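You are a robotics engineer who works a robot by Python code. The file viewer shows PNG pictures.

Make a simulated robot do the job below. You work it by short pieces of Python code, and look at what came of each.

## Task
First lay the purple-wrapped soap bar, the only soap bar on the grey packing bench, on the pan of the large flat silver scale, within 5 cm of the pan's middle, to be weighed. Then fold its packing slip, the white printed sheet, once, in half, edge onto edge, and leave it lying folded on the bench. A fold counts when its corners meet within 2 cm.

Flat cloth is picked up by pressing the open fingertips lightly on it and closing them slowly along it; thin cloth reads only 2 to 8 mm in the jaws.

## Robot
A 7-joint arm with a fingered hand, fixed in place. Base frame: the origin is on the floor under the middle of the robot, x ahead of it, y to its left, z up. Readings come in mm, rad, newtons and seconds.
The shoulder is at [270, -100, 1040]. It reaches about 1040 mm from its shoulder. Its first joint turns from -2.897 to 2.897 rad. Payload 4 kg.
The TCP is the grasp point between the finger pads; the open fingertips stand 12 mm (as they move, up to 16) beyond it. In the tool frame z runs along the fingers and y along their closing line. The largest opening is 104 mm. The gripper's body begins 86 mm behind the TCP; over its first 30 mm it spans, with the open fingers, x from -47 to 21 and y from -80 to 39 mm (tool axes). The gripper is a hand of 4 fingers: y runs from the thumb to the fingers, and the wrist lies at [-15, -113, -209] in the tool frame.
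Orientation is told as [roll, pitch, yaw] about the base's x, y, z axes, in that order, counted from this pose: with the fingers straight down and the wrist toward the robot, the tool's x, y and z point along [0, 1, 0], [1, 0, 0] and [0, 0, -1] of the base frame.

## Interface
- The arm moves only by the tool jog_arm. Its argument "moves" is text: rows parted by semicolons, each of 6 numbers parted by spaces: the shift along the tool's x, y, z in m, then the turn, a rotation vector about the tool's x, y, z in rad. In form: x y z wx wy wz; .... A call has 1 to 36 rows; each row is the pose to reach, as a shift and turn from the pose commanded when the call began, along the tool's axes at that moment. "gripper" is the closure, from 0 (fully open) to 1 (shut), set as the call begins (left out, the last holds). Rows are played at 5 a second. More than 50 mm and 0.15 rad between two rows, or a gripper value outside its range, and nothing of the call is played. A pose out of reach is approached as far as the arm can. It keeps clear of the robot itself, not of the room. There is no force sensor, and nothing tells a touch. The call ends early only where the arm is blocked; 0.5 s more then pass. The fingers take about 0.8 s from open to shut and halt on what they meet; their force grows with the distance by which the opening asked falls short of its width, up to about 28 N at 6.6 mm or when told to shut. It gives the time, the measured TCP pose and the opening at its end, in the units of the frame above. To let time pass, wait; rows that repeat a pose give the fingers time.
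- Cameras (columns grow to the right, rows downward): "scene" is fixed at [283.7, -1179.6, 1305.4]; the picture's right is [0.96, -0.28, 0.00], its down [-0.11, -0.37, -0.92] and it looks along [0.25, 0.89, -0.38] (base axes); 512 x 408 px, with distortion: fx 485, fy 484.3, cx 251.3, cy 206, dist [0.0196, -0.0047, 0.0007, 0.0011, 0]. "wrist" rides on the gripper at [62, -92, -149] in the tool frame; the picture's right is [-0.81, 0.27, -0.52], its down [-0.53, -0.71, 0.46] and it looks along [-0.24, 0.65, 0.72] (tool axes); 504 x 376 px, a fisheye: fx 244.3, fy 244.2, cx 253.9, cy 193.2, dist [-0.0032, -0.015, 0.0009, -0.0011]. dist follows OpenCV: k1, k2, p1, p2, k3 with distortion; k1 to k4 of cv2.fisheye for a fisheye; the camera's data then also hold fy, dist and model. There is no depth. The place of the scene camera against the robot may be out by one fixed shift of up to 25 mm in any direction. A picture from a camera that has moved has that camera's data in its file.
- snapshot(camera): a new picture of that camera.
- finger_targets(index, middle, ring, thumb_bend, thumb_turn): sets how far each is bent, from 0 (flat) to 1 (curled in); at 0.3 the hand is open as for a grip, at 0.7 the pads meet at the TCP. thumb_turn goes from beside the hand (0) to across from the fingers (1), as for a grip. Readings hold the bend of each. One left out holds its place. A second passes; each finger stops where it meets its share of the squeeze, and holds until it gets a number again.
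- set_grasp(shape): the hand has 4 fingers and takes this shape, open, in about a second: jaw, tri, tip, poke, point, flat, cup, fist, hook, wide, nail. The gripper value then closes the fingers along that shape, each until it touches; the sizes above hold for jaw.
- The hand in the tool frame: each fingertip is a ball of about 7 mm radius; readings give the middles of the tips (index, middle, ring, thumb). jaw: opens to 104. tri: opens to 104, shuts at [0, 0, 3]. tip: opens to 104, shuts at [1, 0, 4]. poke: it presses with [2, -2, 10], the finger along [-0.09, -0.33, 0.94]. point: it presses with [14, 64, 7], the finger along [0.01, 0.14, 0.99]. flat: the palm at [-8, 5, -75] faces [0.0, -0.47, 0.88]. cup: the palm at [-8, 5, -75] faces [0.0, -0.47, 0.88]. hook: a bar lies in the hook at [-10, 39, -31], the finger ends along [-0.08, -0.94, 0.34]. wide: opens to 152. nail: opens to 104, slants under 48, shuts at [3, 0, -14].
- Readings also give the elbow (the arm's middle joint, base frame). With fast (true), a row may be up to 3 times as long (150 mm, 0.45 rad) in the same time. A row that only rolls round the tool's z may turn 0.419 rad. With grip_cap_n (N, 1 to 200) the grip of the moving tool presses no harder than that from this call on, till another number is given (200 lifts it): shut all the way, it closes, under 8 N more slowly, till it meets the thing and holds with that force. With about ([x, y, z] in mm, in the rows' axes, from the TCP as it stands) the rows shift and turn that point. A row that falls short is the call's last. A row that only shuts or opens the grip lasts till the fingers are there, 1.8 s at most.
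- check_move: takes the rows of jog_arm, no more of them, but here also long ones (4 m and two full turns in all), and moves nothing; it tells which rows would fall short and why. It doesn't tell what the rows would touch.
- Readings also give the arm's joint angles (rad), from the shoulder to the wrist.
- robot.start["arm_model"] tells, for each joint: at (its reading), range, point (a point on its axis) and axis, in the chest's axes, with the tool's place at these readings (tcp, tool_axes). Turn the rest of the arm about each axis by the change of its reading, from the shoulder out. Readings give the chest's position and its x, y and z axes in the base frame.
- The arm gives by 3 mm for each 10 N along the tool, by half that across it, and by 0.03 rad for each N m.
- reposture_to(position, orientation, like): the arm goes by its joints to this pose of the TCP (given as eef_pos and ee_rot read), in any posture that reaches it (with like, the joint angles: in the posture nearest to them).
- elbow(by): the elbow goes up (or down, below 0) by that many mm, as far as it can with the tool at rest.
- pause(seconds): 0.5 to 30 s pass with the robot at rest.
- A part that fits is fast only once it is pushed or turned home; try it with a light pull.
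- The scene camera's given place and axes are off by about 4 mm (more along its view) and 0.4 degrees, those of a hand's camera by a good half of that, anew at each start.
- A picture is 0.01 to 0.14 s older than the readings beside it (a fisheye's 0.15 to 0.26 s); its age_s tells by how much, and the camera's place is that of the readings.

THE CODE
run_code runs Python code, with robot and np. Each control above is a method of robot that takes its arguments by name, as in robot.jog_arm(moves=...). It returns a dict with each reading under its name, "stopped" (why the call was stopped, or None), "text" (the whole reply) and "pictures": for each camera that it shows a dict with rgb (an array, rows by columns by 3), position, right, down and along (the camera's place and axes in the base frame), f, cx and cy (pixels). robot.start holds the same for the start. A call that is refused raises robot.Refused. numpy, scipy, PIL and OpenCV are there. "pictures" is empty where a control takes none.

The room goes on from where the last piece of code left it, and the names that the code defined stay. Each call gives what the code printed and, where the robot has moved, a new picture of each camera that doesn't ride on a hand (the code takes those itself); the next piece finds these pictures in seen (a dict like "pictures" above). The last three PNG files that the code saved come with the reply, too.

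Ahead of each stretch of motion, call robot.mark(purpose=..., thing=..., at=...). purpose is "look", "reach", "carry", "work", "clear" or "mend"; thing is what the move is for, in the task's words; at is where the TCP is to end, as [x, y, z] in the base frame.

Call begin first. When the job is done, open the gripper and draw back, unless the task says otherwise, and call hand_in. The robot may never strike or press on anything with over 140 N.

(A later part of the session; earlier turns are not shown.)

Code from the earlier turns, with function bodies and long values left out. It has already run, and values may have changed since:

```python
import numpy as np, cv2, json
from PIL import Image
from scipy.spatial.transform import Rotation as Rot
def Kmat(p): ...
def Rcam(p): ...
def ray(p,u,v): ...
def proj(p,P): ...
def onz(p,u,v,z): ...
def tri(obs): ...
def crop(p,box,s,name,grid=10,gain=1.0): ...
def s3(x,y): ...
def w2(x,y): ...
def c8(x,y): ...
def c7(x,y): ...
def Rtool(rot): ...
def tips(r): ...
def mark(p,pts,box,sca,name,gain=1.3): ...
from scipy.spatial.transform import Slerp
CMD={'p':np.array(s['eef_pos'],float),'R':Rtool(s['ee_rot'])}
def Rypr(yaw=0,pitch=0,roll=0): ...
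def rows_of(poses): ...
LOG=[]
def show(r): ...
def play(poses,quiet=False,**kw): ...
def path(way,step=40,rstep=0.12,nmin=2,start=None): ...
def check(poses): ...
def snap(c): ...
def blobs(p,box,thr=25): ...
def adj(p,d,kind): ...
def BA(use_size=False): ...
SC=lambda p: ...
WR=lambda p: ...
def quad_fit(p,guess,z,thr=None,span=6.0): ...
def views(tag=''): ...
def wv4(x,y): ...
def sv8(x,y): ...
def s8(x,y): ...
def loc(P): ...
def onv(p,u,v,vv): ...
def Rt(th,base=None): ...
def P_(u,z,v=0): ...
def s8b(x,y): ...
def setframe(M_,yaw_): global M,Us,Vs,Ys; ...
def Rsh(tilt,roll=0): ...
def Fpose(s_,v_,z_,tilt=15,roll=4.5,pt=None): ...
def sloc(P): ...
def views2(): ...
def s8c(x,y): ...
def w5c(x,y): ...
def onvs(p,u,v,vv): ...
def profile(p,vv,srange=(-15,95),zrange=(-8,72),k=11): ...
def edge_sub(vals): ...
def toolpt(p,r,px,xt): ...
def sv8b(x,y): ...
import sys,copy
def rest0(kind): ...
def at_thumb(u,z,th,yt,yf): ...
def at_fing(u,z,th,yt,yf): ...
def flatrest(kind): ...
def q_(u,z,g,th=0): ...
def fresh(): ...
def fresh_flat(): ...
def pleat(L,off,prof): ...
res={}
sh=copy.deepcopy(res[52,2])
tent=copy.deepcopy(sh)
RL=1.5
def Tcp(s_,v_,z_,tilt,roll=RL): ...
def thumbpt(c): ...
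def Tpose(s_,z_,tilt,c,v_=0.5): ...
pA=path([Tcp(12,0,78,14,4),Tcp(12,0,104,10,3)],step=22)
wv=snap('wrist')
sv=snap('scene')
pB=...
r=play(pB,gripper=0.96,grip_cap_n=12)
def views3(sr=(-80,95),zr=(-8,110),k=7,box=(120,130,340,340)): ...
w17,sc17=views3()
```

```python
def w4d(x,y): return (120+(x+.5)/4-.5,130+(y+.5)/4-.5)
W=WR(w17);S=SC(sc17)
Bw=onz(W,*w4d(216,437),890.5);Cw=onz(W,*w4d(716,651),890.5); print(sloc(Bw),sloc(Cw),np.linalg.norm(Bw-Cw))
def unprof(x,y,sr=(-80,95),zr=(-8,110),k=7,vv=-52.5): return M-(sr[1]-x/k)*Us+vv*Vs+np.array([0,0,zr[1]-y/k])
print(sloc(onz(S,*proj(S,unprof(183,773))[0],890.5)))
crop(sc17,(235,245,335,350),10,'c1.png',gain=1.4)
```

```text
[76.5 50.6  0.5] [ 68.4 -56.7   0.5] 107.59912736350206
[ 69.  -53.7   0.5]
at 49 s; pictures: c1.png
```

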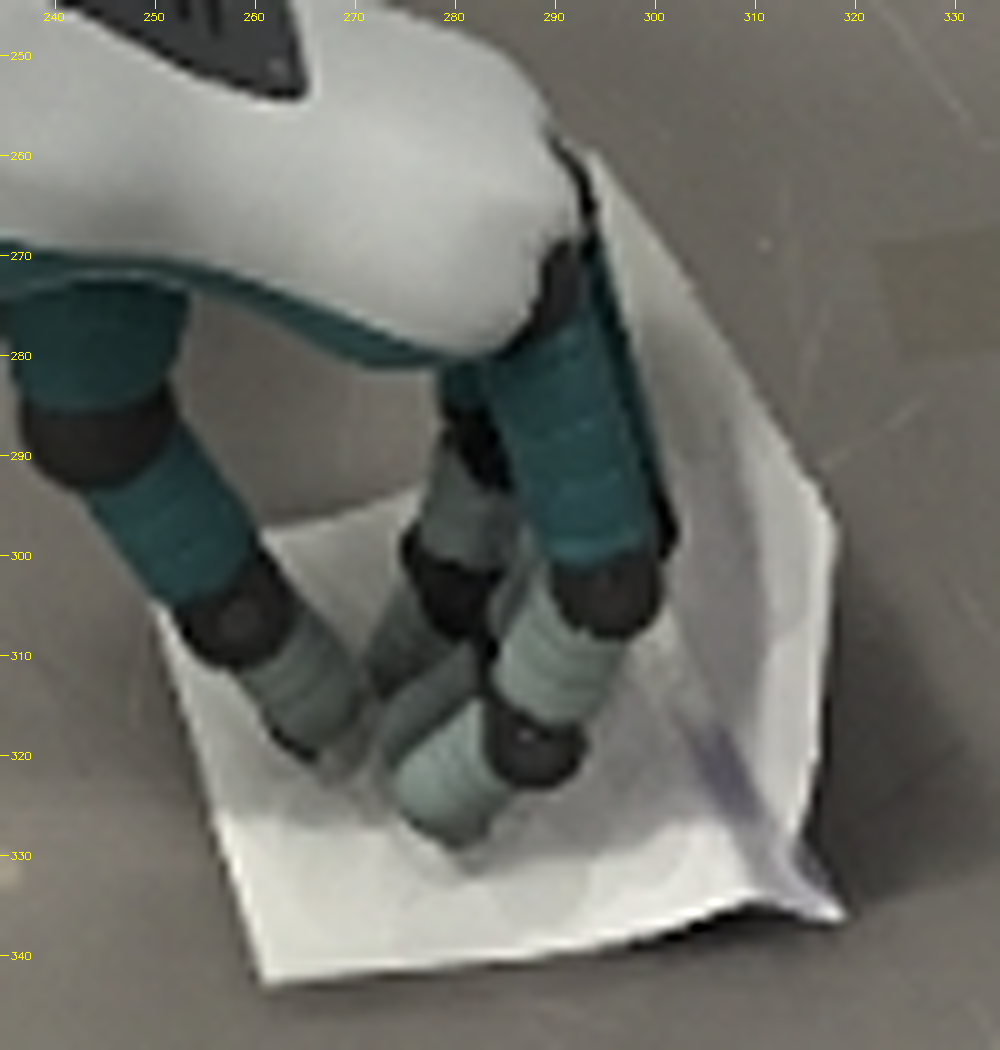

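```python
Tth=tips(LOG[-1])[3]
mid=(Bw+Cw)/2+np.array([0,1.0,0]); setframe(mid,-6.3); setframe(mid+74*Us,-6.3)   # origin now: the sheet's true middle when flat
print(sloc(Tth)); sT,vT=sloc(Tth)[:2]
OFF=np.array([0.6,-0.7,-2.6])
def lerpR(R1,R2,f): return Slerp([0,1],Rot.from_matrix([R1,R2]))(f).as_matrix()
p1,R1=Tpose(sT,6.2,-4.5,0.68,vT)
pp=[(CMD['p']+(p1-CMD['p'])*f,lerpR(CMD['R'],R1,f)) for f in (0.6,1.0)]
robot.mark(purpose='work',thing='packing slip',at=[float(x) for x in Tpose(sT,6.2,0,0.11,vT)[0]])
r=play(pp,gripper=0.68,grip_cap_n=12)
print([sloc(t).tolist() for t in tips(r)], r['fingertips'])
w18,sc18=views3(sr=(-90,90),box=(120,100,340,330))
```

```text
[55.7  1.8  7.9]
{'t': 49.6, 'eef_pos': [486.0, -628.2, 901.8], 'ee_rot': [0.023, -0.074, -0.114], 'width': 43.5, 'bend': [0.58, 0.58, 0.6, 0.5, 1.0], 'stopped': None}
 tips [[509.4, -625.3, 899.8], [507.8, -641.5, 899.0], [504.6, -658.6, 902.8], [452.1, -623.3, 896.1]] 
 q [1.576, 0.6, 0.218, 1.866, 0.948, 0.728, -2.03] cmd [ 489.1 -630.   898.4]
[[11.3, 7.9, 9.8], [11.1, -8.3, 9.0], [12.5, -25.7, 12.8], [68.5, 3.6, 6.1]] [[5.5, 22.7, 3.8], [-10.8, 22.9, 4.3], [-28.1, 21.9, 0.0], [0.9, -34.6, 3.2]]
at 51 s; pictures: scene, c1.png, w2.png
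```

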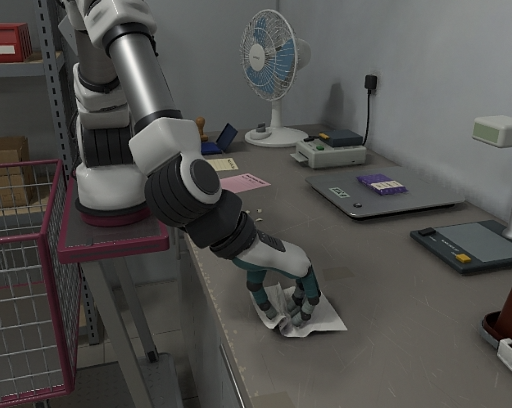

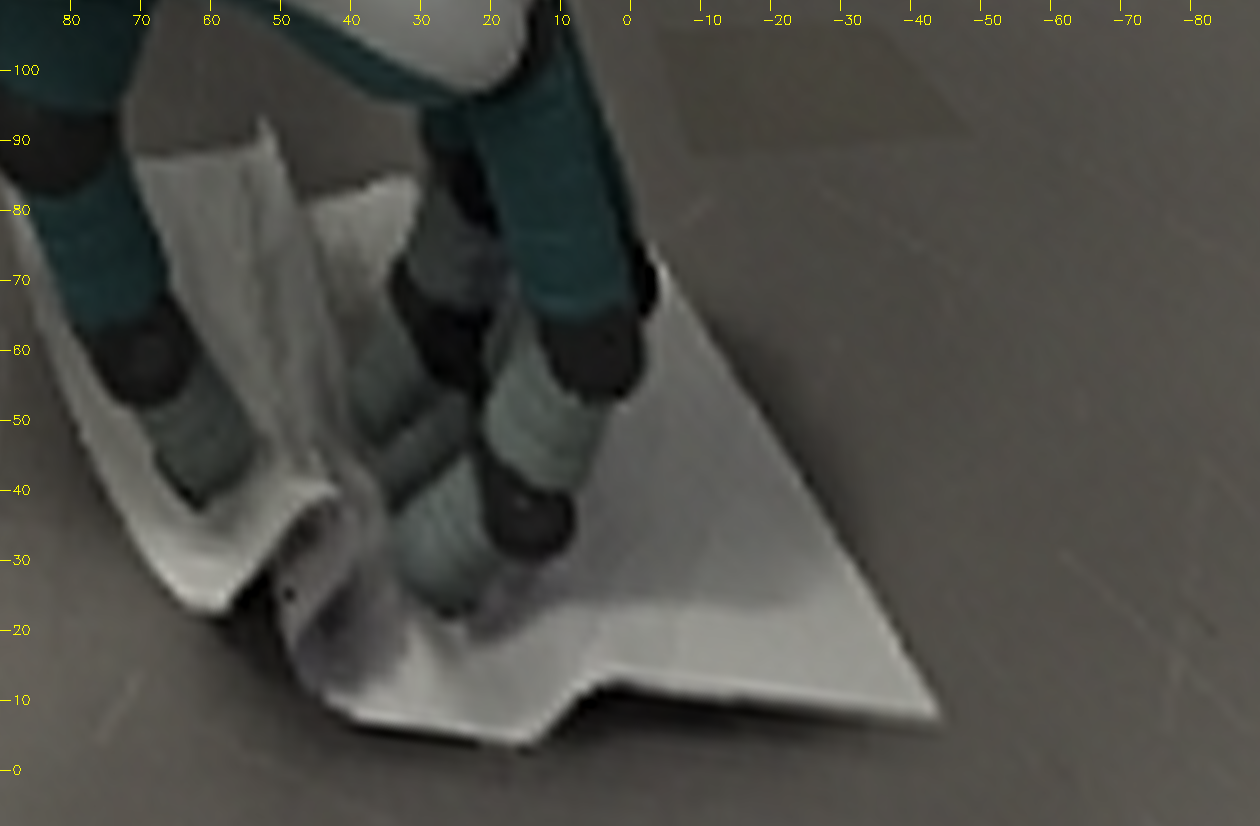

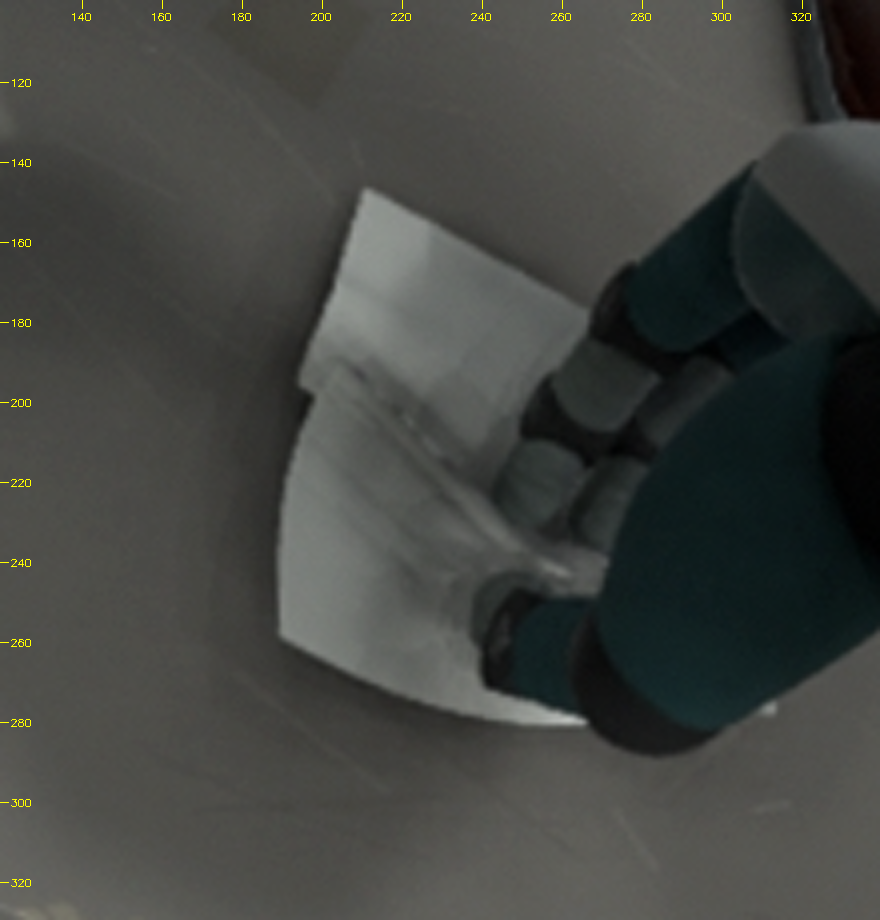

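```python
crop(sc18,(240,265,360,350),11,'c1.png',gain=1.7)
crop(w18,(175,135,325,300),7,'w2.png',gain=1.7)
W=WR(w18);S=SC(sc18)
def w4e(x,y): return (120+(x+.5)/4-.5,100+(y+.5)/4-.5)
print('far+',sloc(onz(W,*w4e(366,186),893)),'near+',[sloc(onz(W,*w4e(279,636),z)) for z in (891,900,910)])
print('far-',sloc(onz(S,347.5,330.5,892)))
# where are thumb and fingers now, by the pictures
print(sloc(onvs(S,*proj(S,unprof(208,462,(-90,90)))[0],2)),sloc(onvs(S,*proj(S,unprof(440,555,(-90,90)))[0],-25.7)))
```

```text
far+ [-41.3  64.3   3. ] near+ [array([65.2, 37.1,  1. ]), array([69.3, 38.5, 10. ]), array([73.9, 40. , 20. ])]
far- [-47.2 -47.7   2. ]
[48.3  2.   4.4] [ 19.5 -25.7  10.5]
at 51 s; pictures: c1.png, w2.png
```

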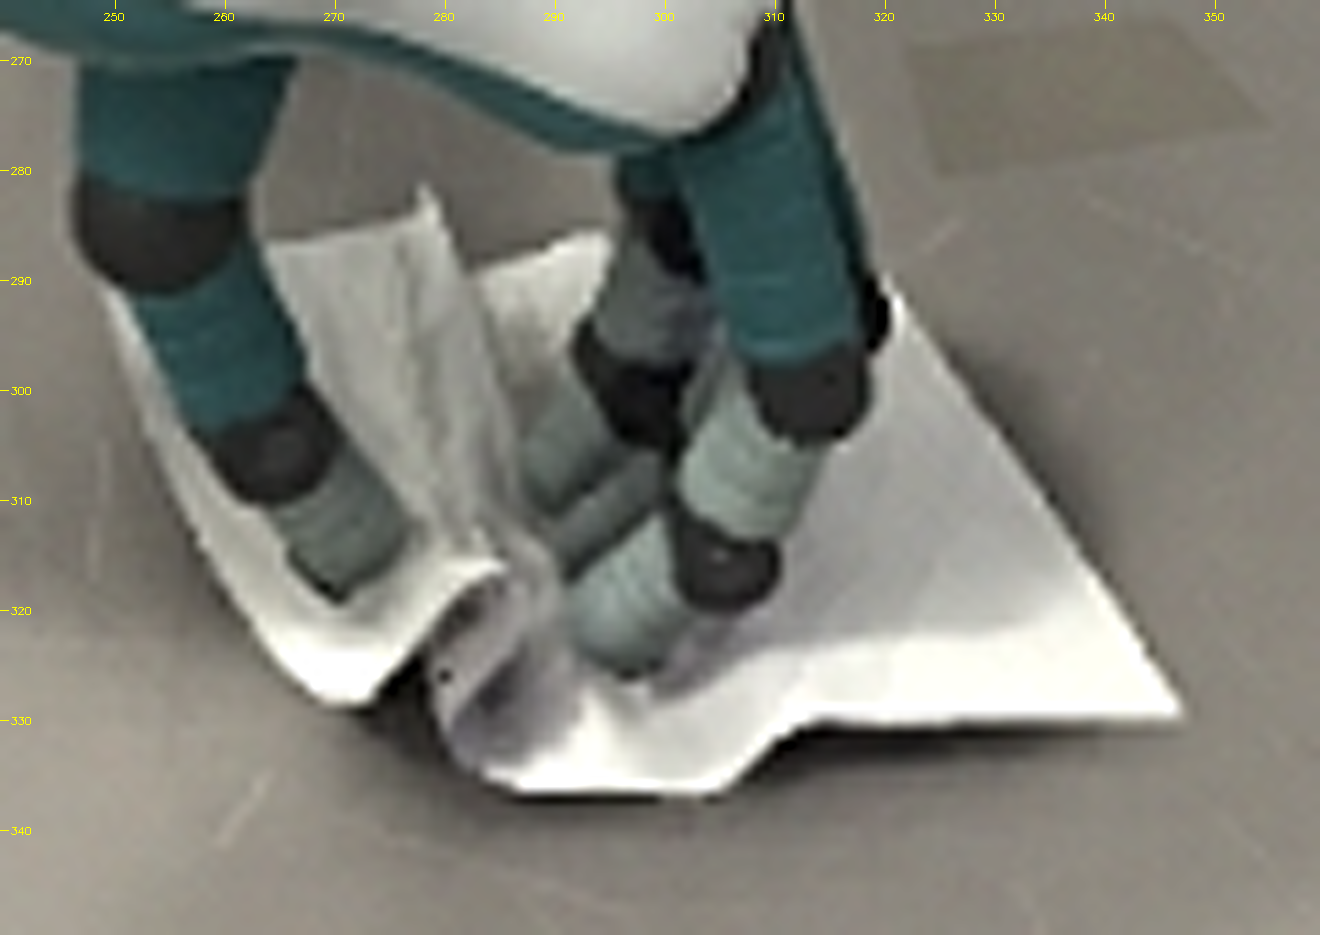

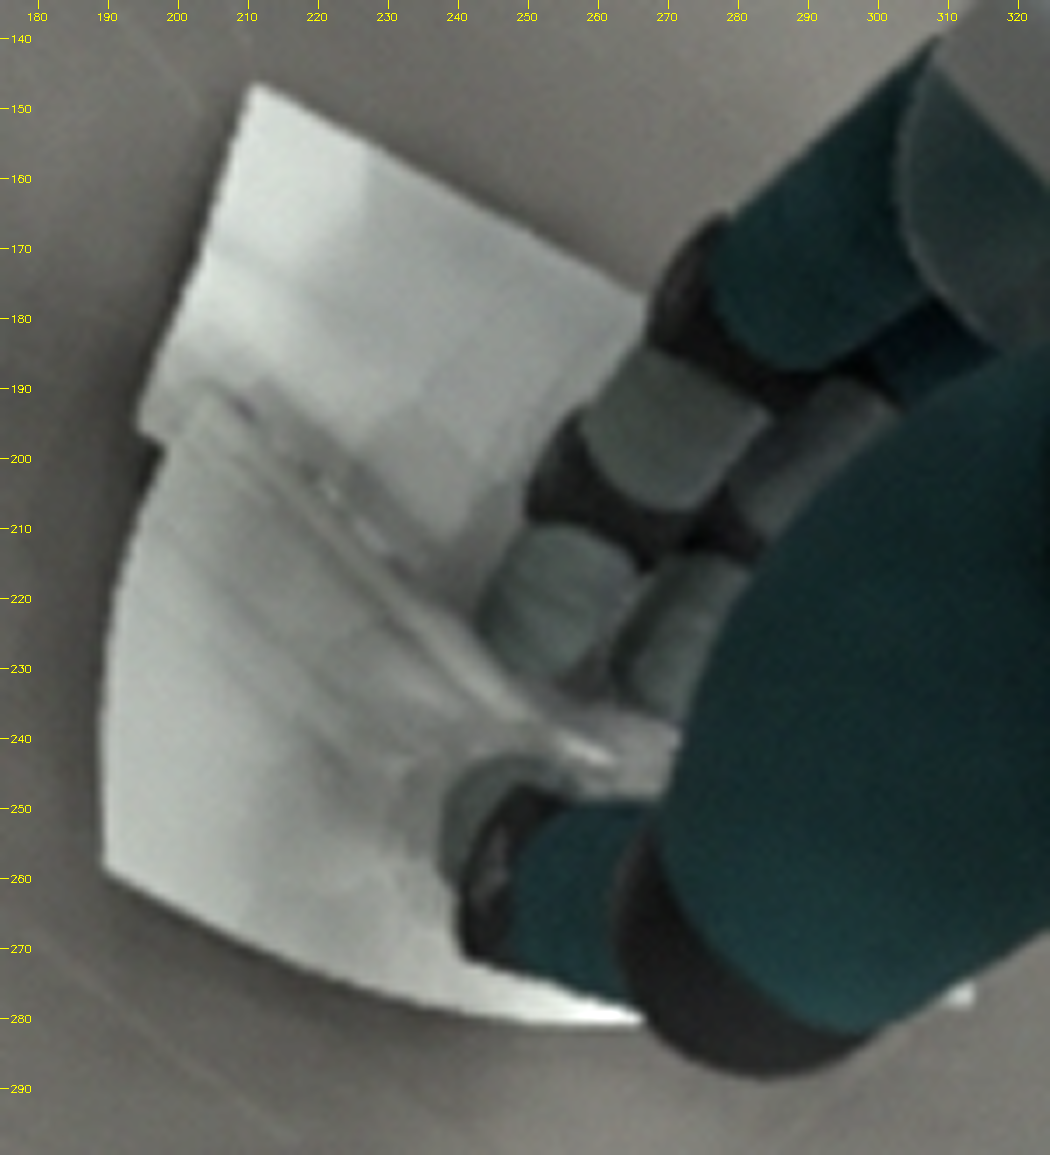

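```python
print(sloc(CMD['p']-OFF))
robot.mark(purpose='mend',thing='packing slip',at=[float(x) for x in Tcp(28,2,9.4,-0.5)[0]])
pp=[Tcp(31,2,10.4,-2.5),Tcp(29.5,2,9.6,-1),Tcp(28,2,9.4,-0.5),Tcp(28,2,9.4,-0.5)]
r=play(pp,gripper=0.53,grip_cap_n=4)
print([sloc(t).tolist() for t in tips(r)], r['fingertips'])
w19,sc19=views3(sr=(-80,100),box=(120,100,340,340))
crop(sc19,(230,265,370,355),9,'c2.png',gain=1.5)
```

```text
[31.7  1.7 11. ]
{'t': 51.9, 'eef_pos': [492.6, -628.0, 900.1], 'ee_rot': [0.026, -0.005, -0.114], 'width': 53.6, 'bend': [0.5, 0.51, 0.52, 0.5, 1.0], 'stopped': None}
 tips [[526.5, -625.5, 896.7], [523.6, -642.4, 896.9], [520.8, -657.7, 899.2], [457.1, -624.0, 897.2]] 
 q [1.51, 0.597, 0.175, 1.845, 0.876, 0.714, -1.936] cmd [ 492.7 -630.   896.8]
[[-5.8, 9.5, 6.7], [-4.7, -7.6, 6.9], [-3.6, -23.0, 9.2], [63.4, 3.5, 7.2]] [[6.2, 33.4, 3.7], [-10.9, 32.4, 3.1], [-26.3, 31.4, 0.4], [-0.1, -35.7, 2.7]]
at 53 s; pictures: scene, c1.png, w2.png, c2.png
```

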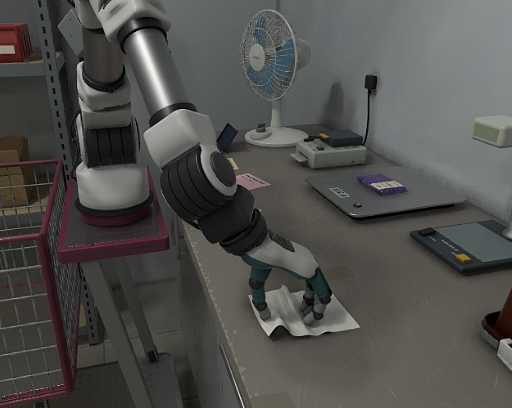

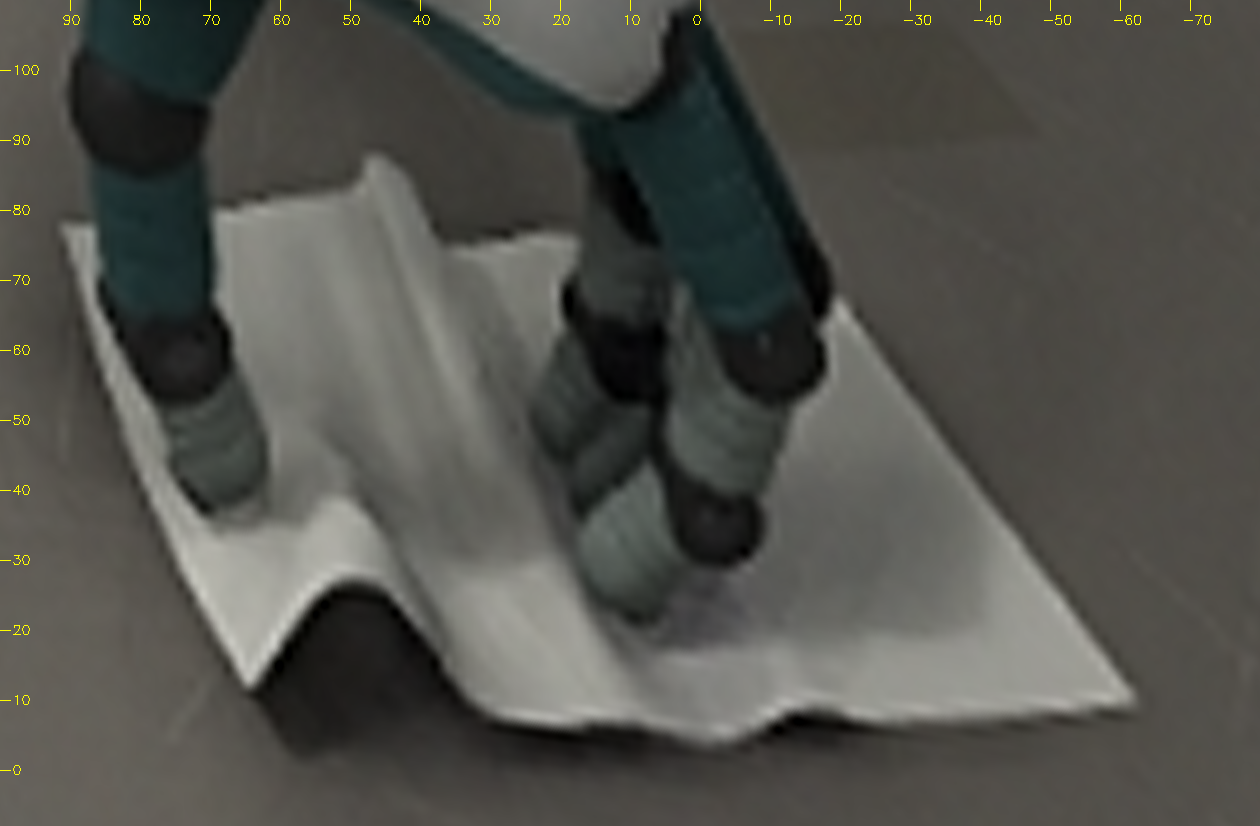

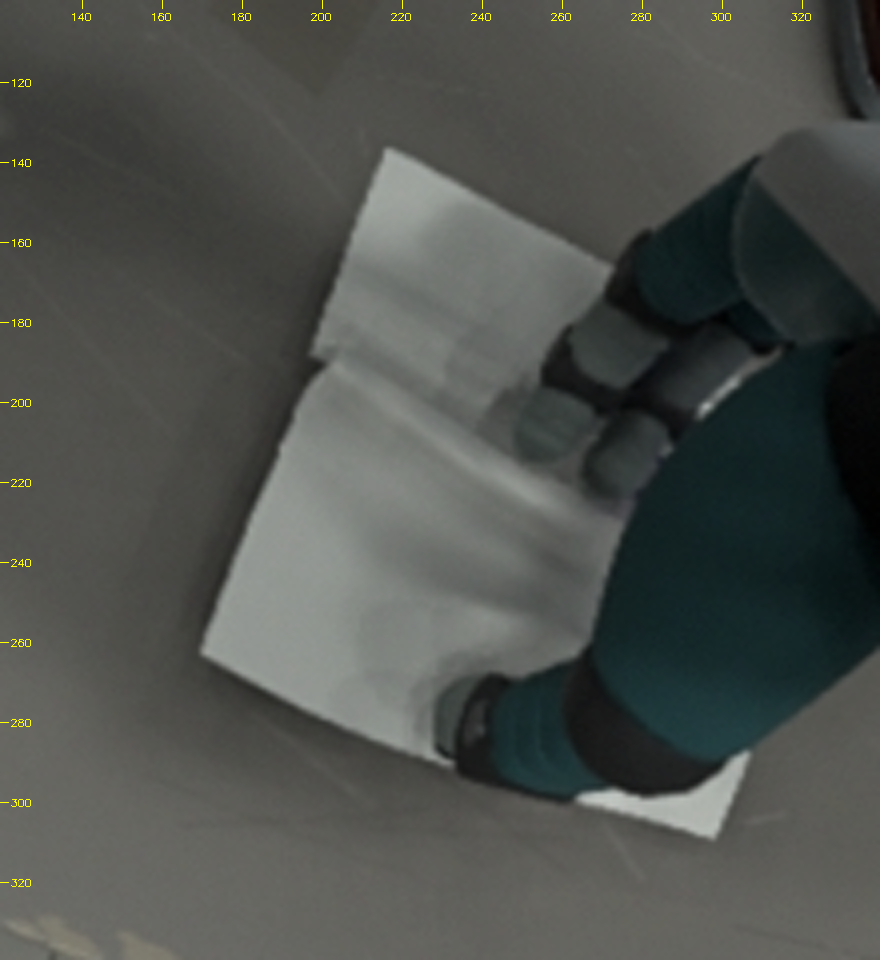

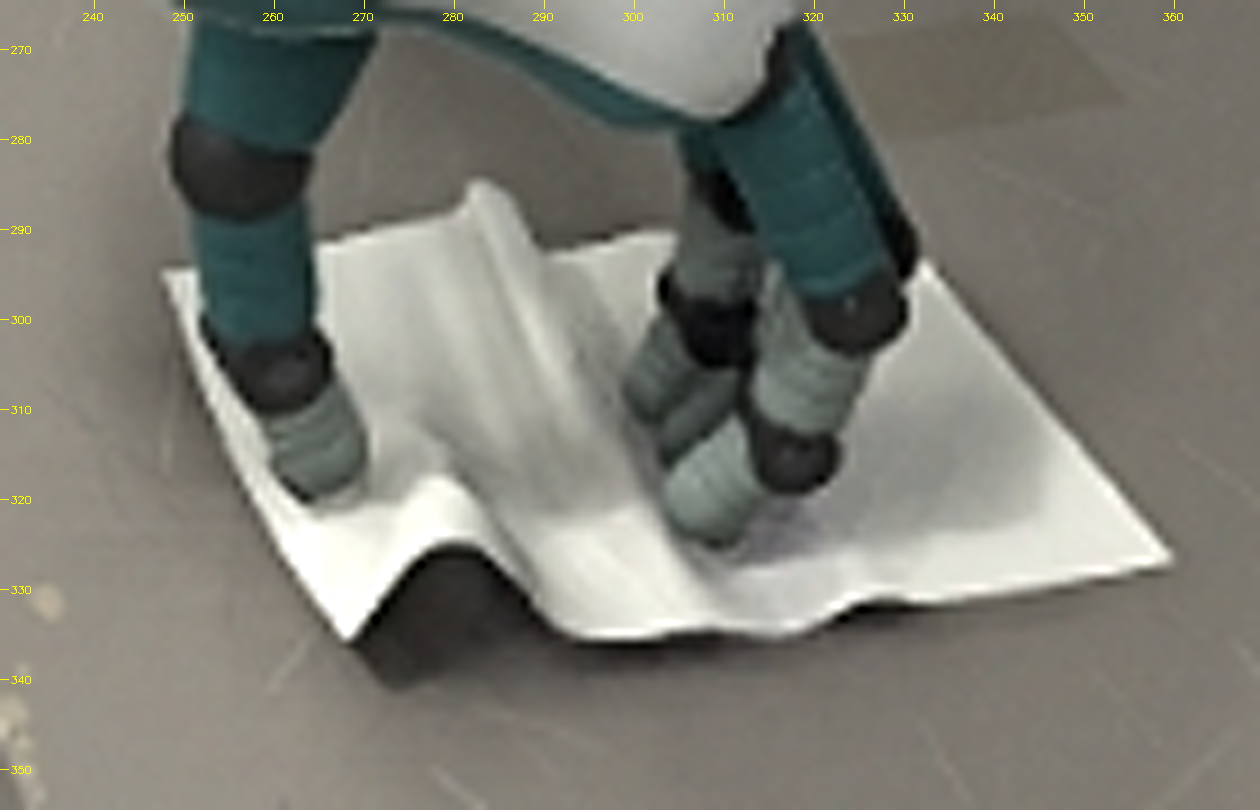

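```python
pp=[Tcp(26,2,9.5,-0.8),Tcp(23.5,2,9.5,-1),Tcp(21,2,9.5,-1),Tcp(20,2,9.5,-1)]
robot.mark(purpose='mend',thing='packing slip',at=[float(x) for x in pp[-1][0]])
r=play(pp,gripper=0.36,grip_cap_n=2)
print([sloc(t).tolist() for t in tips(r)], r['fingertips'])
w20,sc20=views3(sr=(-80,100),box=(120,100,340,340))
crop(sc20,(230,265,380,355),9,'c2.png',gain=1.5)
```

```text
{'t': 53.9, 'eef_pos': [499.0, -629.8, 899.5], 'ee_rot': [0.02, -0.014, -0.111], 'width': 71.2, 'bend': [0.44, 0.43, 0.45, 0.42, 0.99], 'stopped': None}
 tips [[539.0, -628.1, 896.8], [540.4, -645.5, 895.8], [536.8, -662.2, 899.5], [454.4, -624.6, 895.6]] 
 q [1.503, 0.599, 0.182, 1.843, 0.885, 0.703, -1.937] cmd [ 500.7 -630.9  896.9]
[[-18.4, 8.4, 6.8], [-21.7, -8.8, 5.8], [-20.0, -25.7, 9.5], [66.1, 2.6, 5.6]] [[6.1, 39.5, 3.4], [-11.1, 42.8, 4.1], [-28.0, 41.2, 0.0], [0.2, -45.0, 3.3]]
at 54 s; pictures: scene, c1.png, w2.png, c2.png
```

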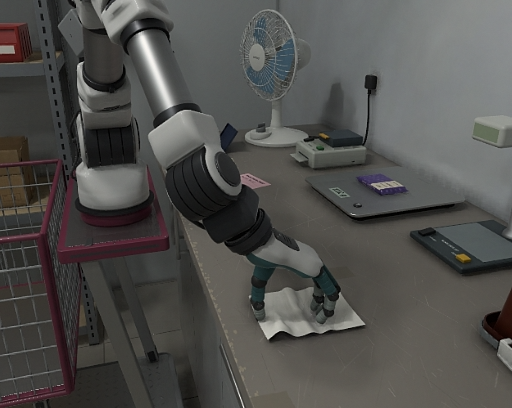

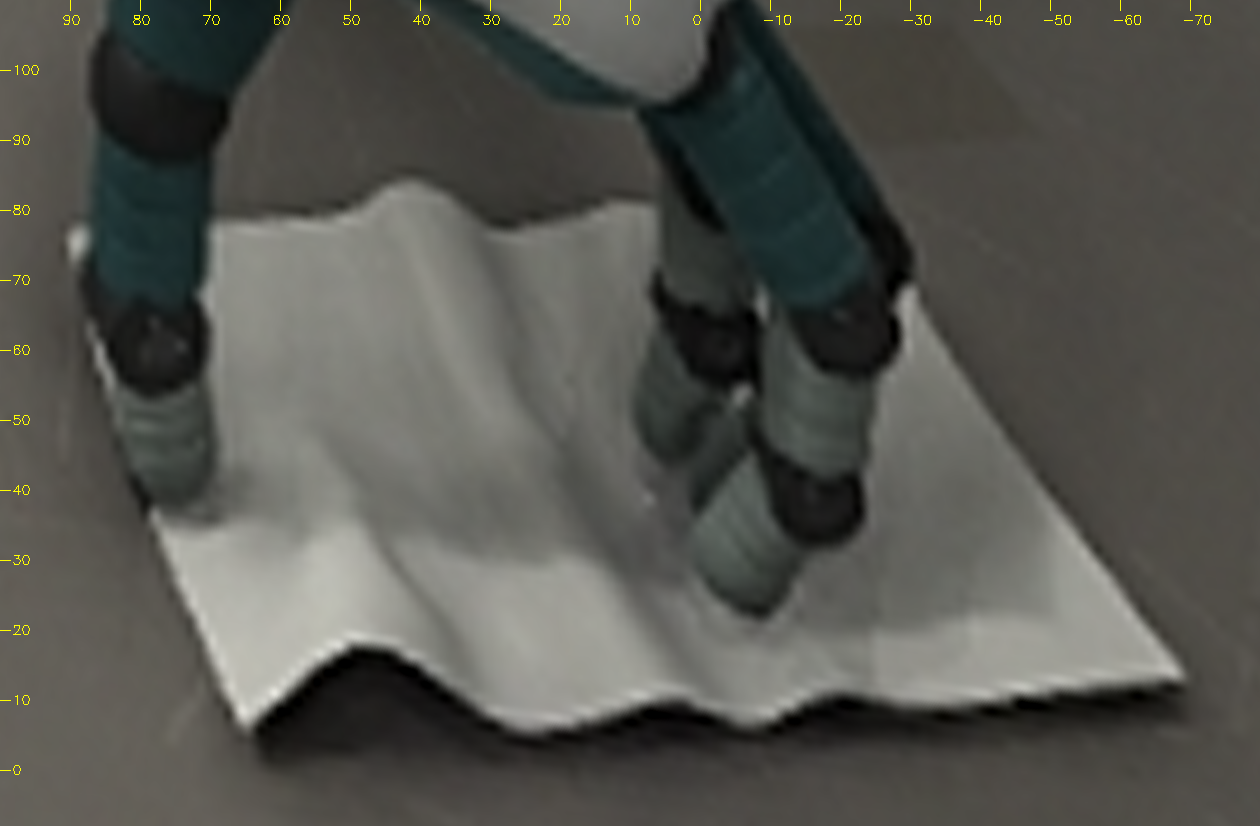

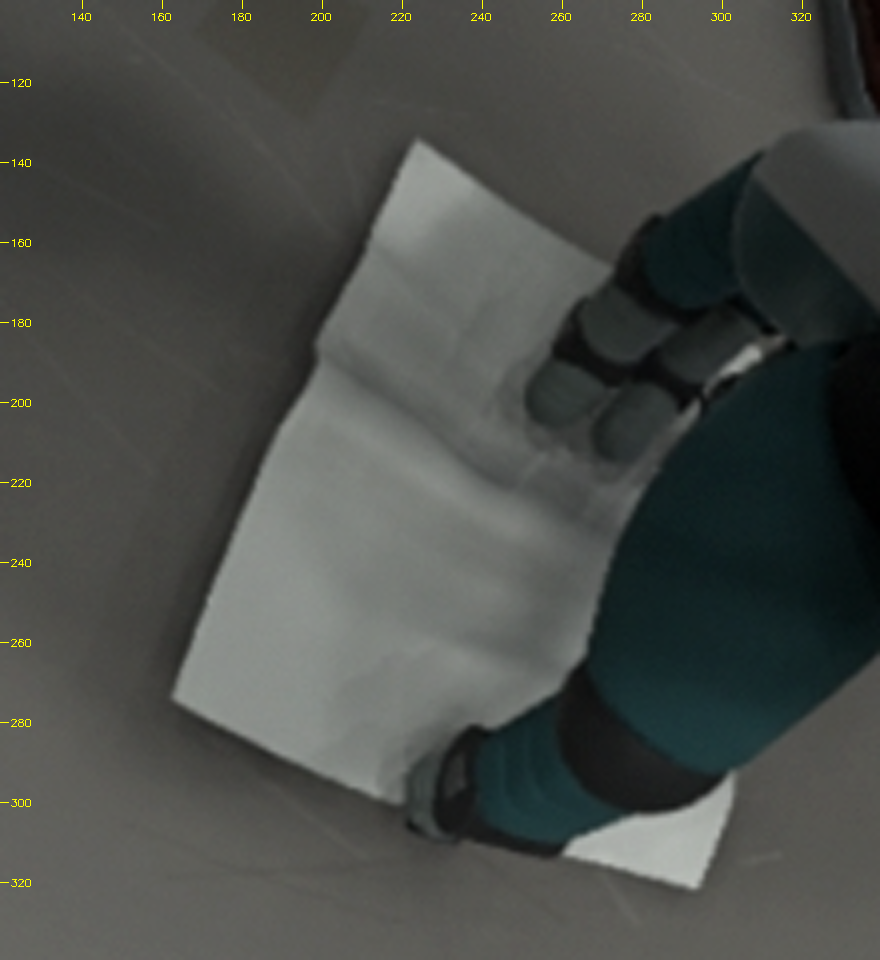

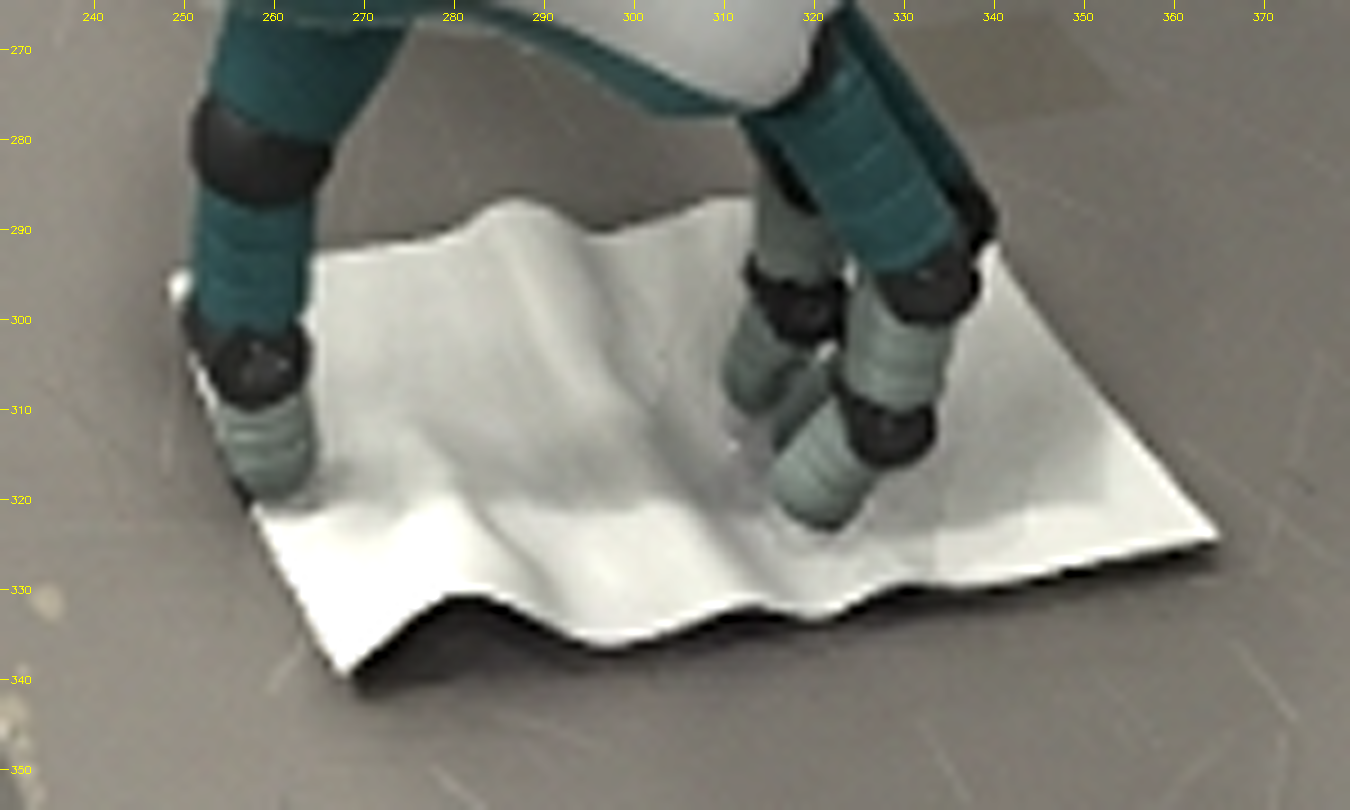

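```python
pp=path([Tcp(20,2,20,-1),Tcp(4,4,50,0)],step=14)
robot.mark(purpose='reach',thing='packing slip',at=[float(x) for x in Tcp(0,4,10,0)[0]])
r=play(pp)
print([sloc(t).tolist() for t in tips(r)], r['fingertips'])
w21,sc21=views3(sr=(-85,95),box=(120,100,340,340))
crop(sc21,(230,265,380,355),9,'c2.png',gain=1.3)
```

```text
{'t': 56.0, 'eef_pos': [515.4, -629.2, 936.9], 'ee_rot': [0.024, -0.003, -0.113], 'width': 65.8, 'bend': [0.44, 0.44, 0.44, 0.45, 0.99], 'stopped': None}
 tips [[555.4, -627.5, 933.8], [555.0, -644.5, 932.6], [553.2, -661.7, 936.4], [474.9, -624.6, 934.0]] 
 q [1.452, 0.545, 0.157, 1.805, 0.833, 0.752, -1.819] cmd [ 516.8 -630.7  937.4]
[[-34.6, 10.7, 43.8], [-36.2, -6.1, 42.6], [-36.2, -23.4, 46.4], [45.7, 4.8, 44.0]] [[6.1, 39.5, 3.4], [-10.8, 41.1, 4.2], [-28.0, 41.2, 0.0], [-0.1, -40.8, 2.8]]
at 56 s; pictures: scene, c1.png, w2.png, c2.png
```

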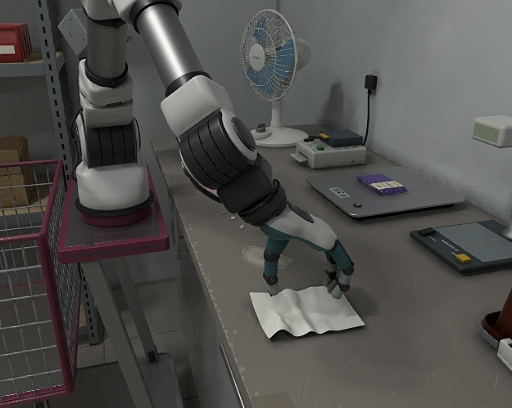

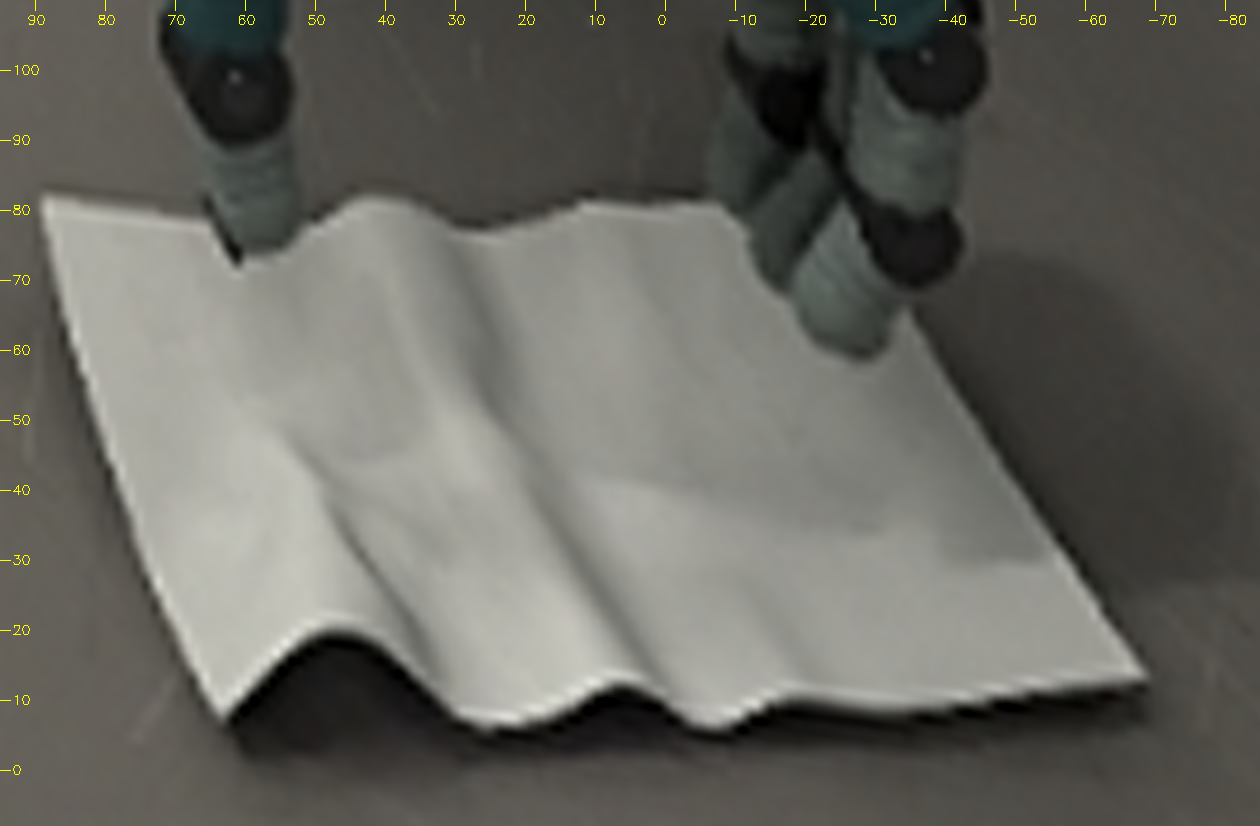

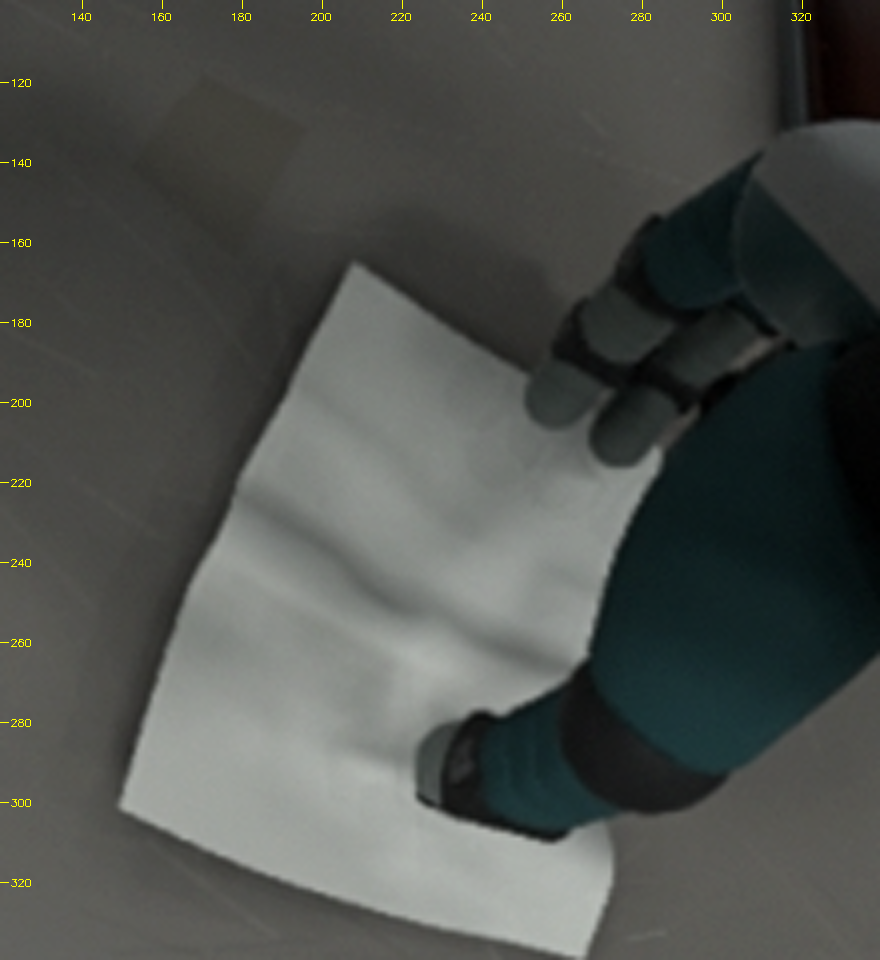

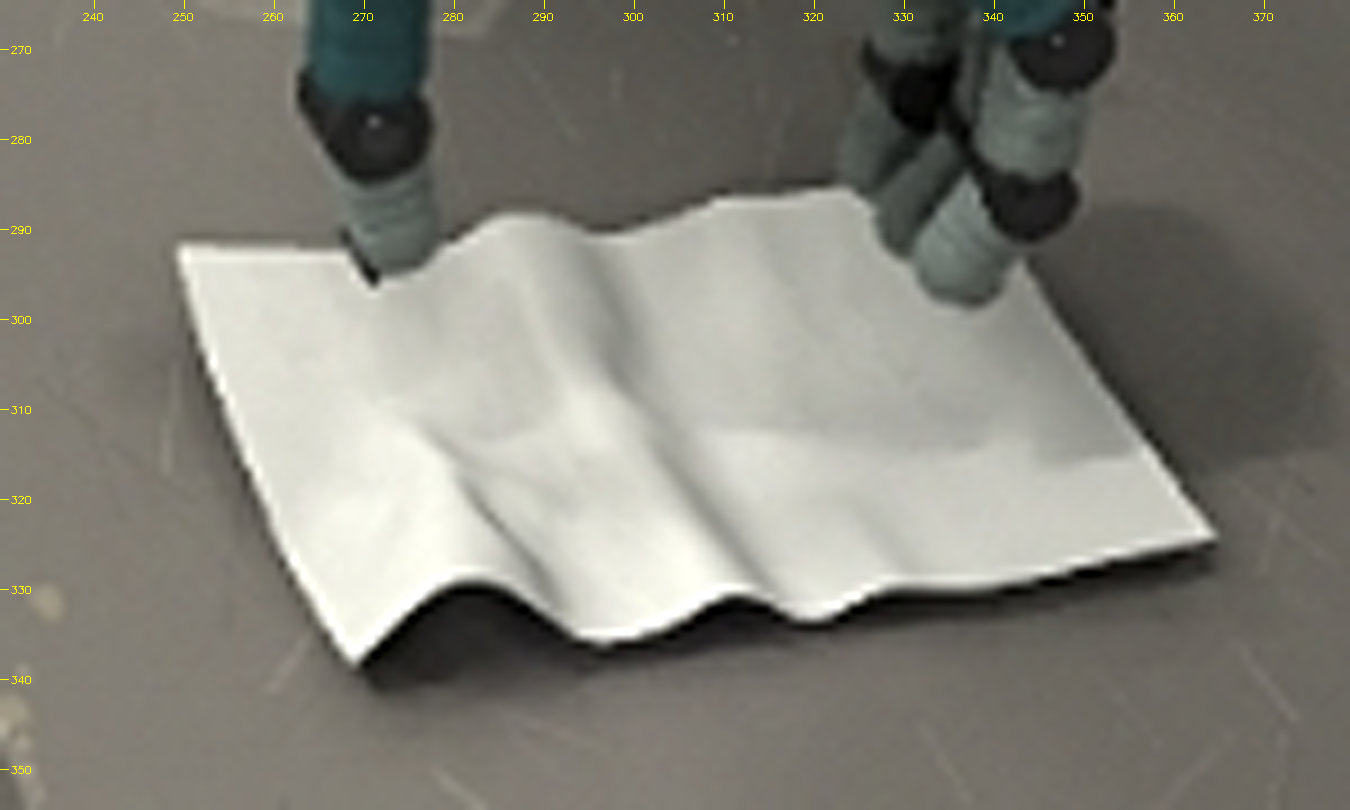

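```python
def avg(cam,n=6):
    ps=[snap(cam) for _ in range(n)]; q=dict(ps[-1]); q['rgb']=np.mean([p['rgb'].astype(float) for p in ps],0); return q
def projN(p,P):
    C=(P-p['position'])@Rcam(p)
    if p['model']=='fisheye': return proj(p,P.reshape(-1,3)).reshape(P.shape[:-1]+(2,))
    x=C[...,0]/C[...,2];y=C[...,1]/C[...,2];r2=x*x+y*y;d=p['dist'];f=1+d[0]*r2+d[1]*r2*r2
    return np.stack([p['cx']+p['f']*(x*f+2*d[2]*x*y+d[3]*(r2+2*x*x)),p['cy']+p['fy']*(y*f+d[2]*(r2+2*y*y)+2*d[3]*x*y)],-1)
def top(p,z,sr=(-90,95),vr=(-70,80),k=6,lo=0,hi=255):
    ss=np.arange(sr[1],sr[0],-1/k); vv=np.arange(vr[1],vr[0],-1/k); Sg,Vg=np.meshgrid(ss,vv)
    uv=projN(p,M-Sg[...,None]*Us+Vg[...,None]*Vs+np.array([0,0,z]))
    im=cv2.remap(np.asarray(p['rgb'],np.float32),uv[...,0].astype(np.float32),uv[...,1].astype(np.float32),cv2.INTER_CUBIC)
    im=np.clip((im-lo)*255/(hi-lo),0,255).astype(np.uint8).copy()
    for s_ in range(-200,200,10):
        if sr[0]<s_<sr[1]: X=int((sr[1]-s_)*k); cv2.line(im,(X,0),(X,10),(255,255,0),1); cv2.putText(im,str(s_),(X-8,24),0,0.4,(255,255,0),1)
    for v_ in range(-200,200,10):
        if vr[0]<v_<vr[1]: Y=int((vr[1]-v_)*k); cv2.line(im,(0,Y),(10,Y),(255,255,0),1); cv2.putText(im,str(v_),(12,Y+4),0,0.4,(255,255,0),1)
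    return im
Sa=SC(avg('scene')); Wa=WR(avg('wrist'))
def c9(x,y): return (230+(x+.5)/9-.5,265+(y+.5)/9-.5)
for n,a,b in (('near+',(118,807),(175,243)),('near-',(584,962),(354,668))):
    X,e=tri([(Wa,*w4e(*a)),(Sa,*c9(*b))]); print(n,sloc(X),e)
print('far+',[sloc(onz(Wa,*w4e(355,260),z)).tolist() for z in (890,895,900)],'far-',[sloc(onz(Sa,*c9(1220,541),z)).tolist() for z in (890,895,900)])
Image.fromarray(top(Sa,4,lo=100,hi=215)).save('c1.png'); Image.fromarray(top(Wa,4,lo=70,hi=165)).save('w2.png')
Image.fromarray(np.vstack([profile(Sa,56,(-85,95),(-8,30),7),profile(Sa,-48,(-85,95),(-8,30),7)])).save('c2.png')
```

```text
near+ [73.6 48.5 16.5] [0.6 0.6]
near- [ 64.4 -54.5   8. ] [0.6 0.6]
far+ [[-77.6, 58.6, 0.0], [-73.2, 58.7, 5.0], [-68.8, 58.7, 10.0]] far- [[-77.0, -36.8, 0.0], [-74.0, -43.2, 5.0], [-71.0, -49.5, 10.0]]
at 56 s; pictures: c1.png, w2.png, c2.png
```

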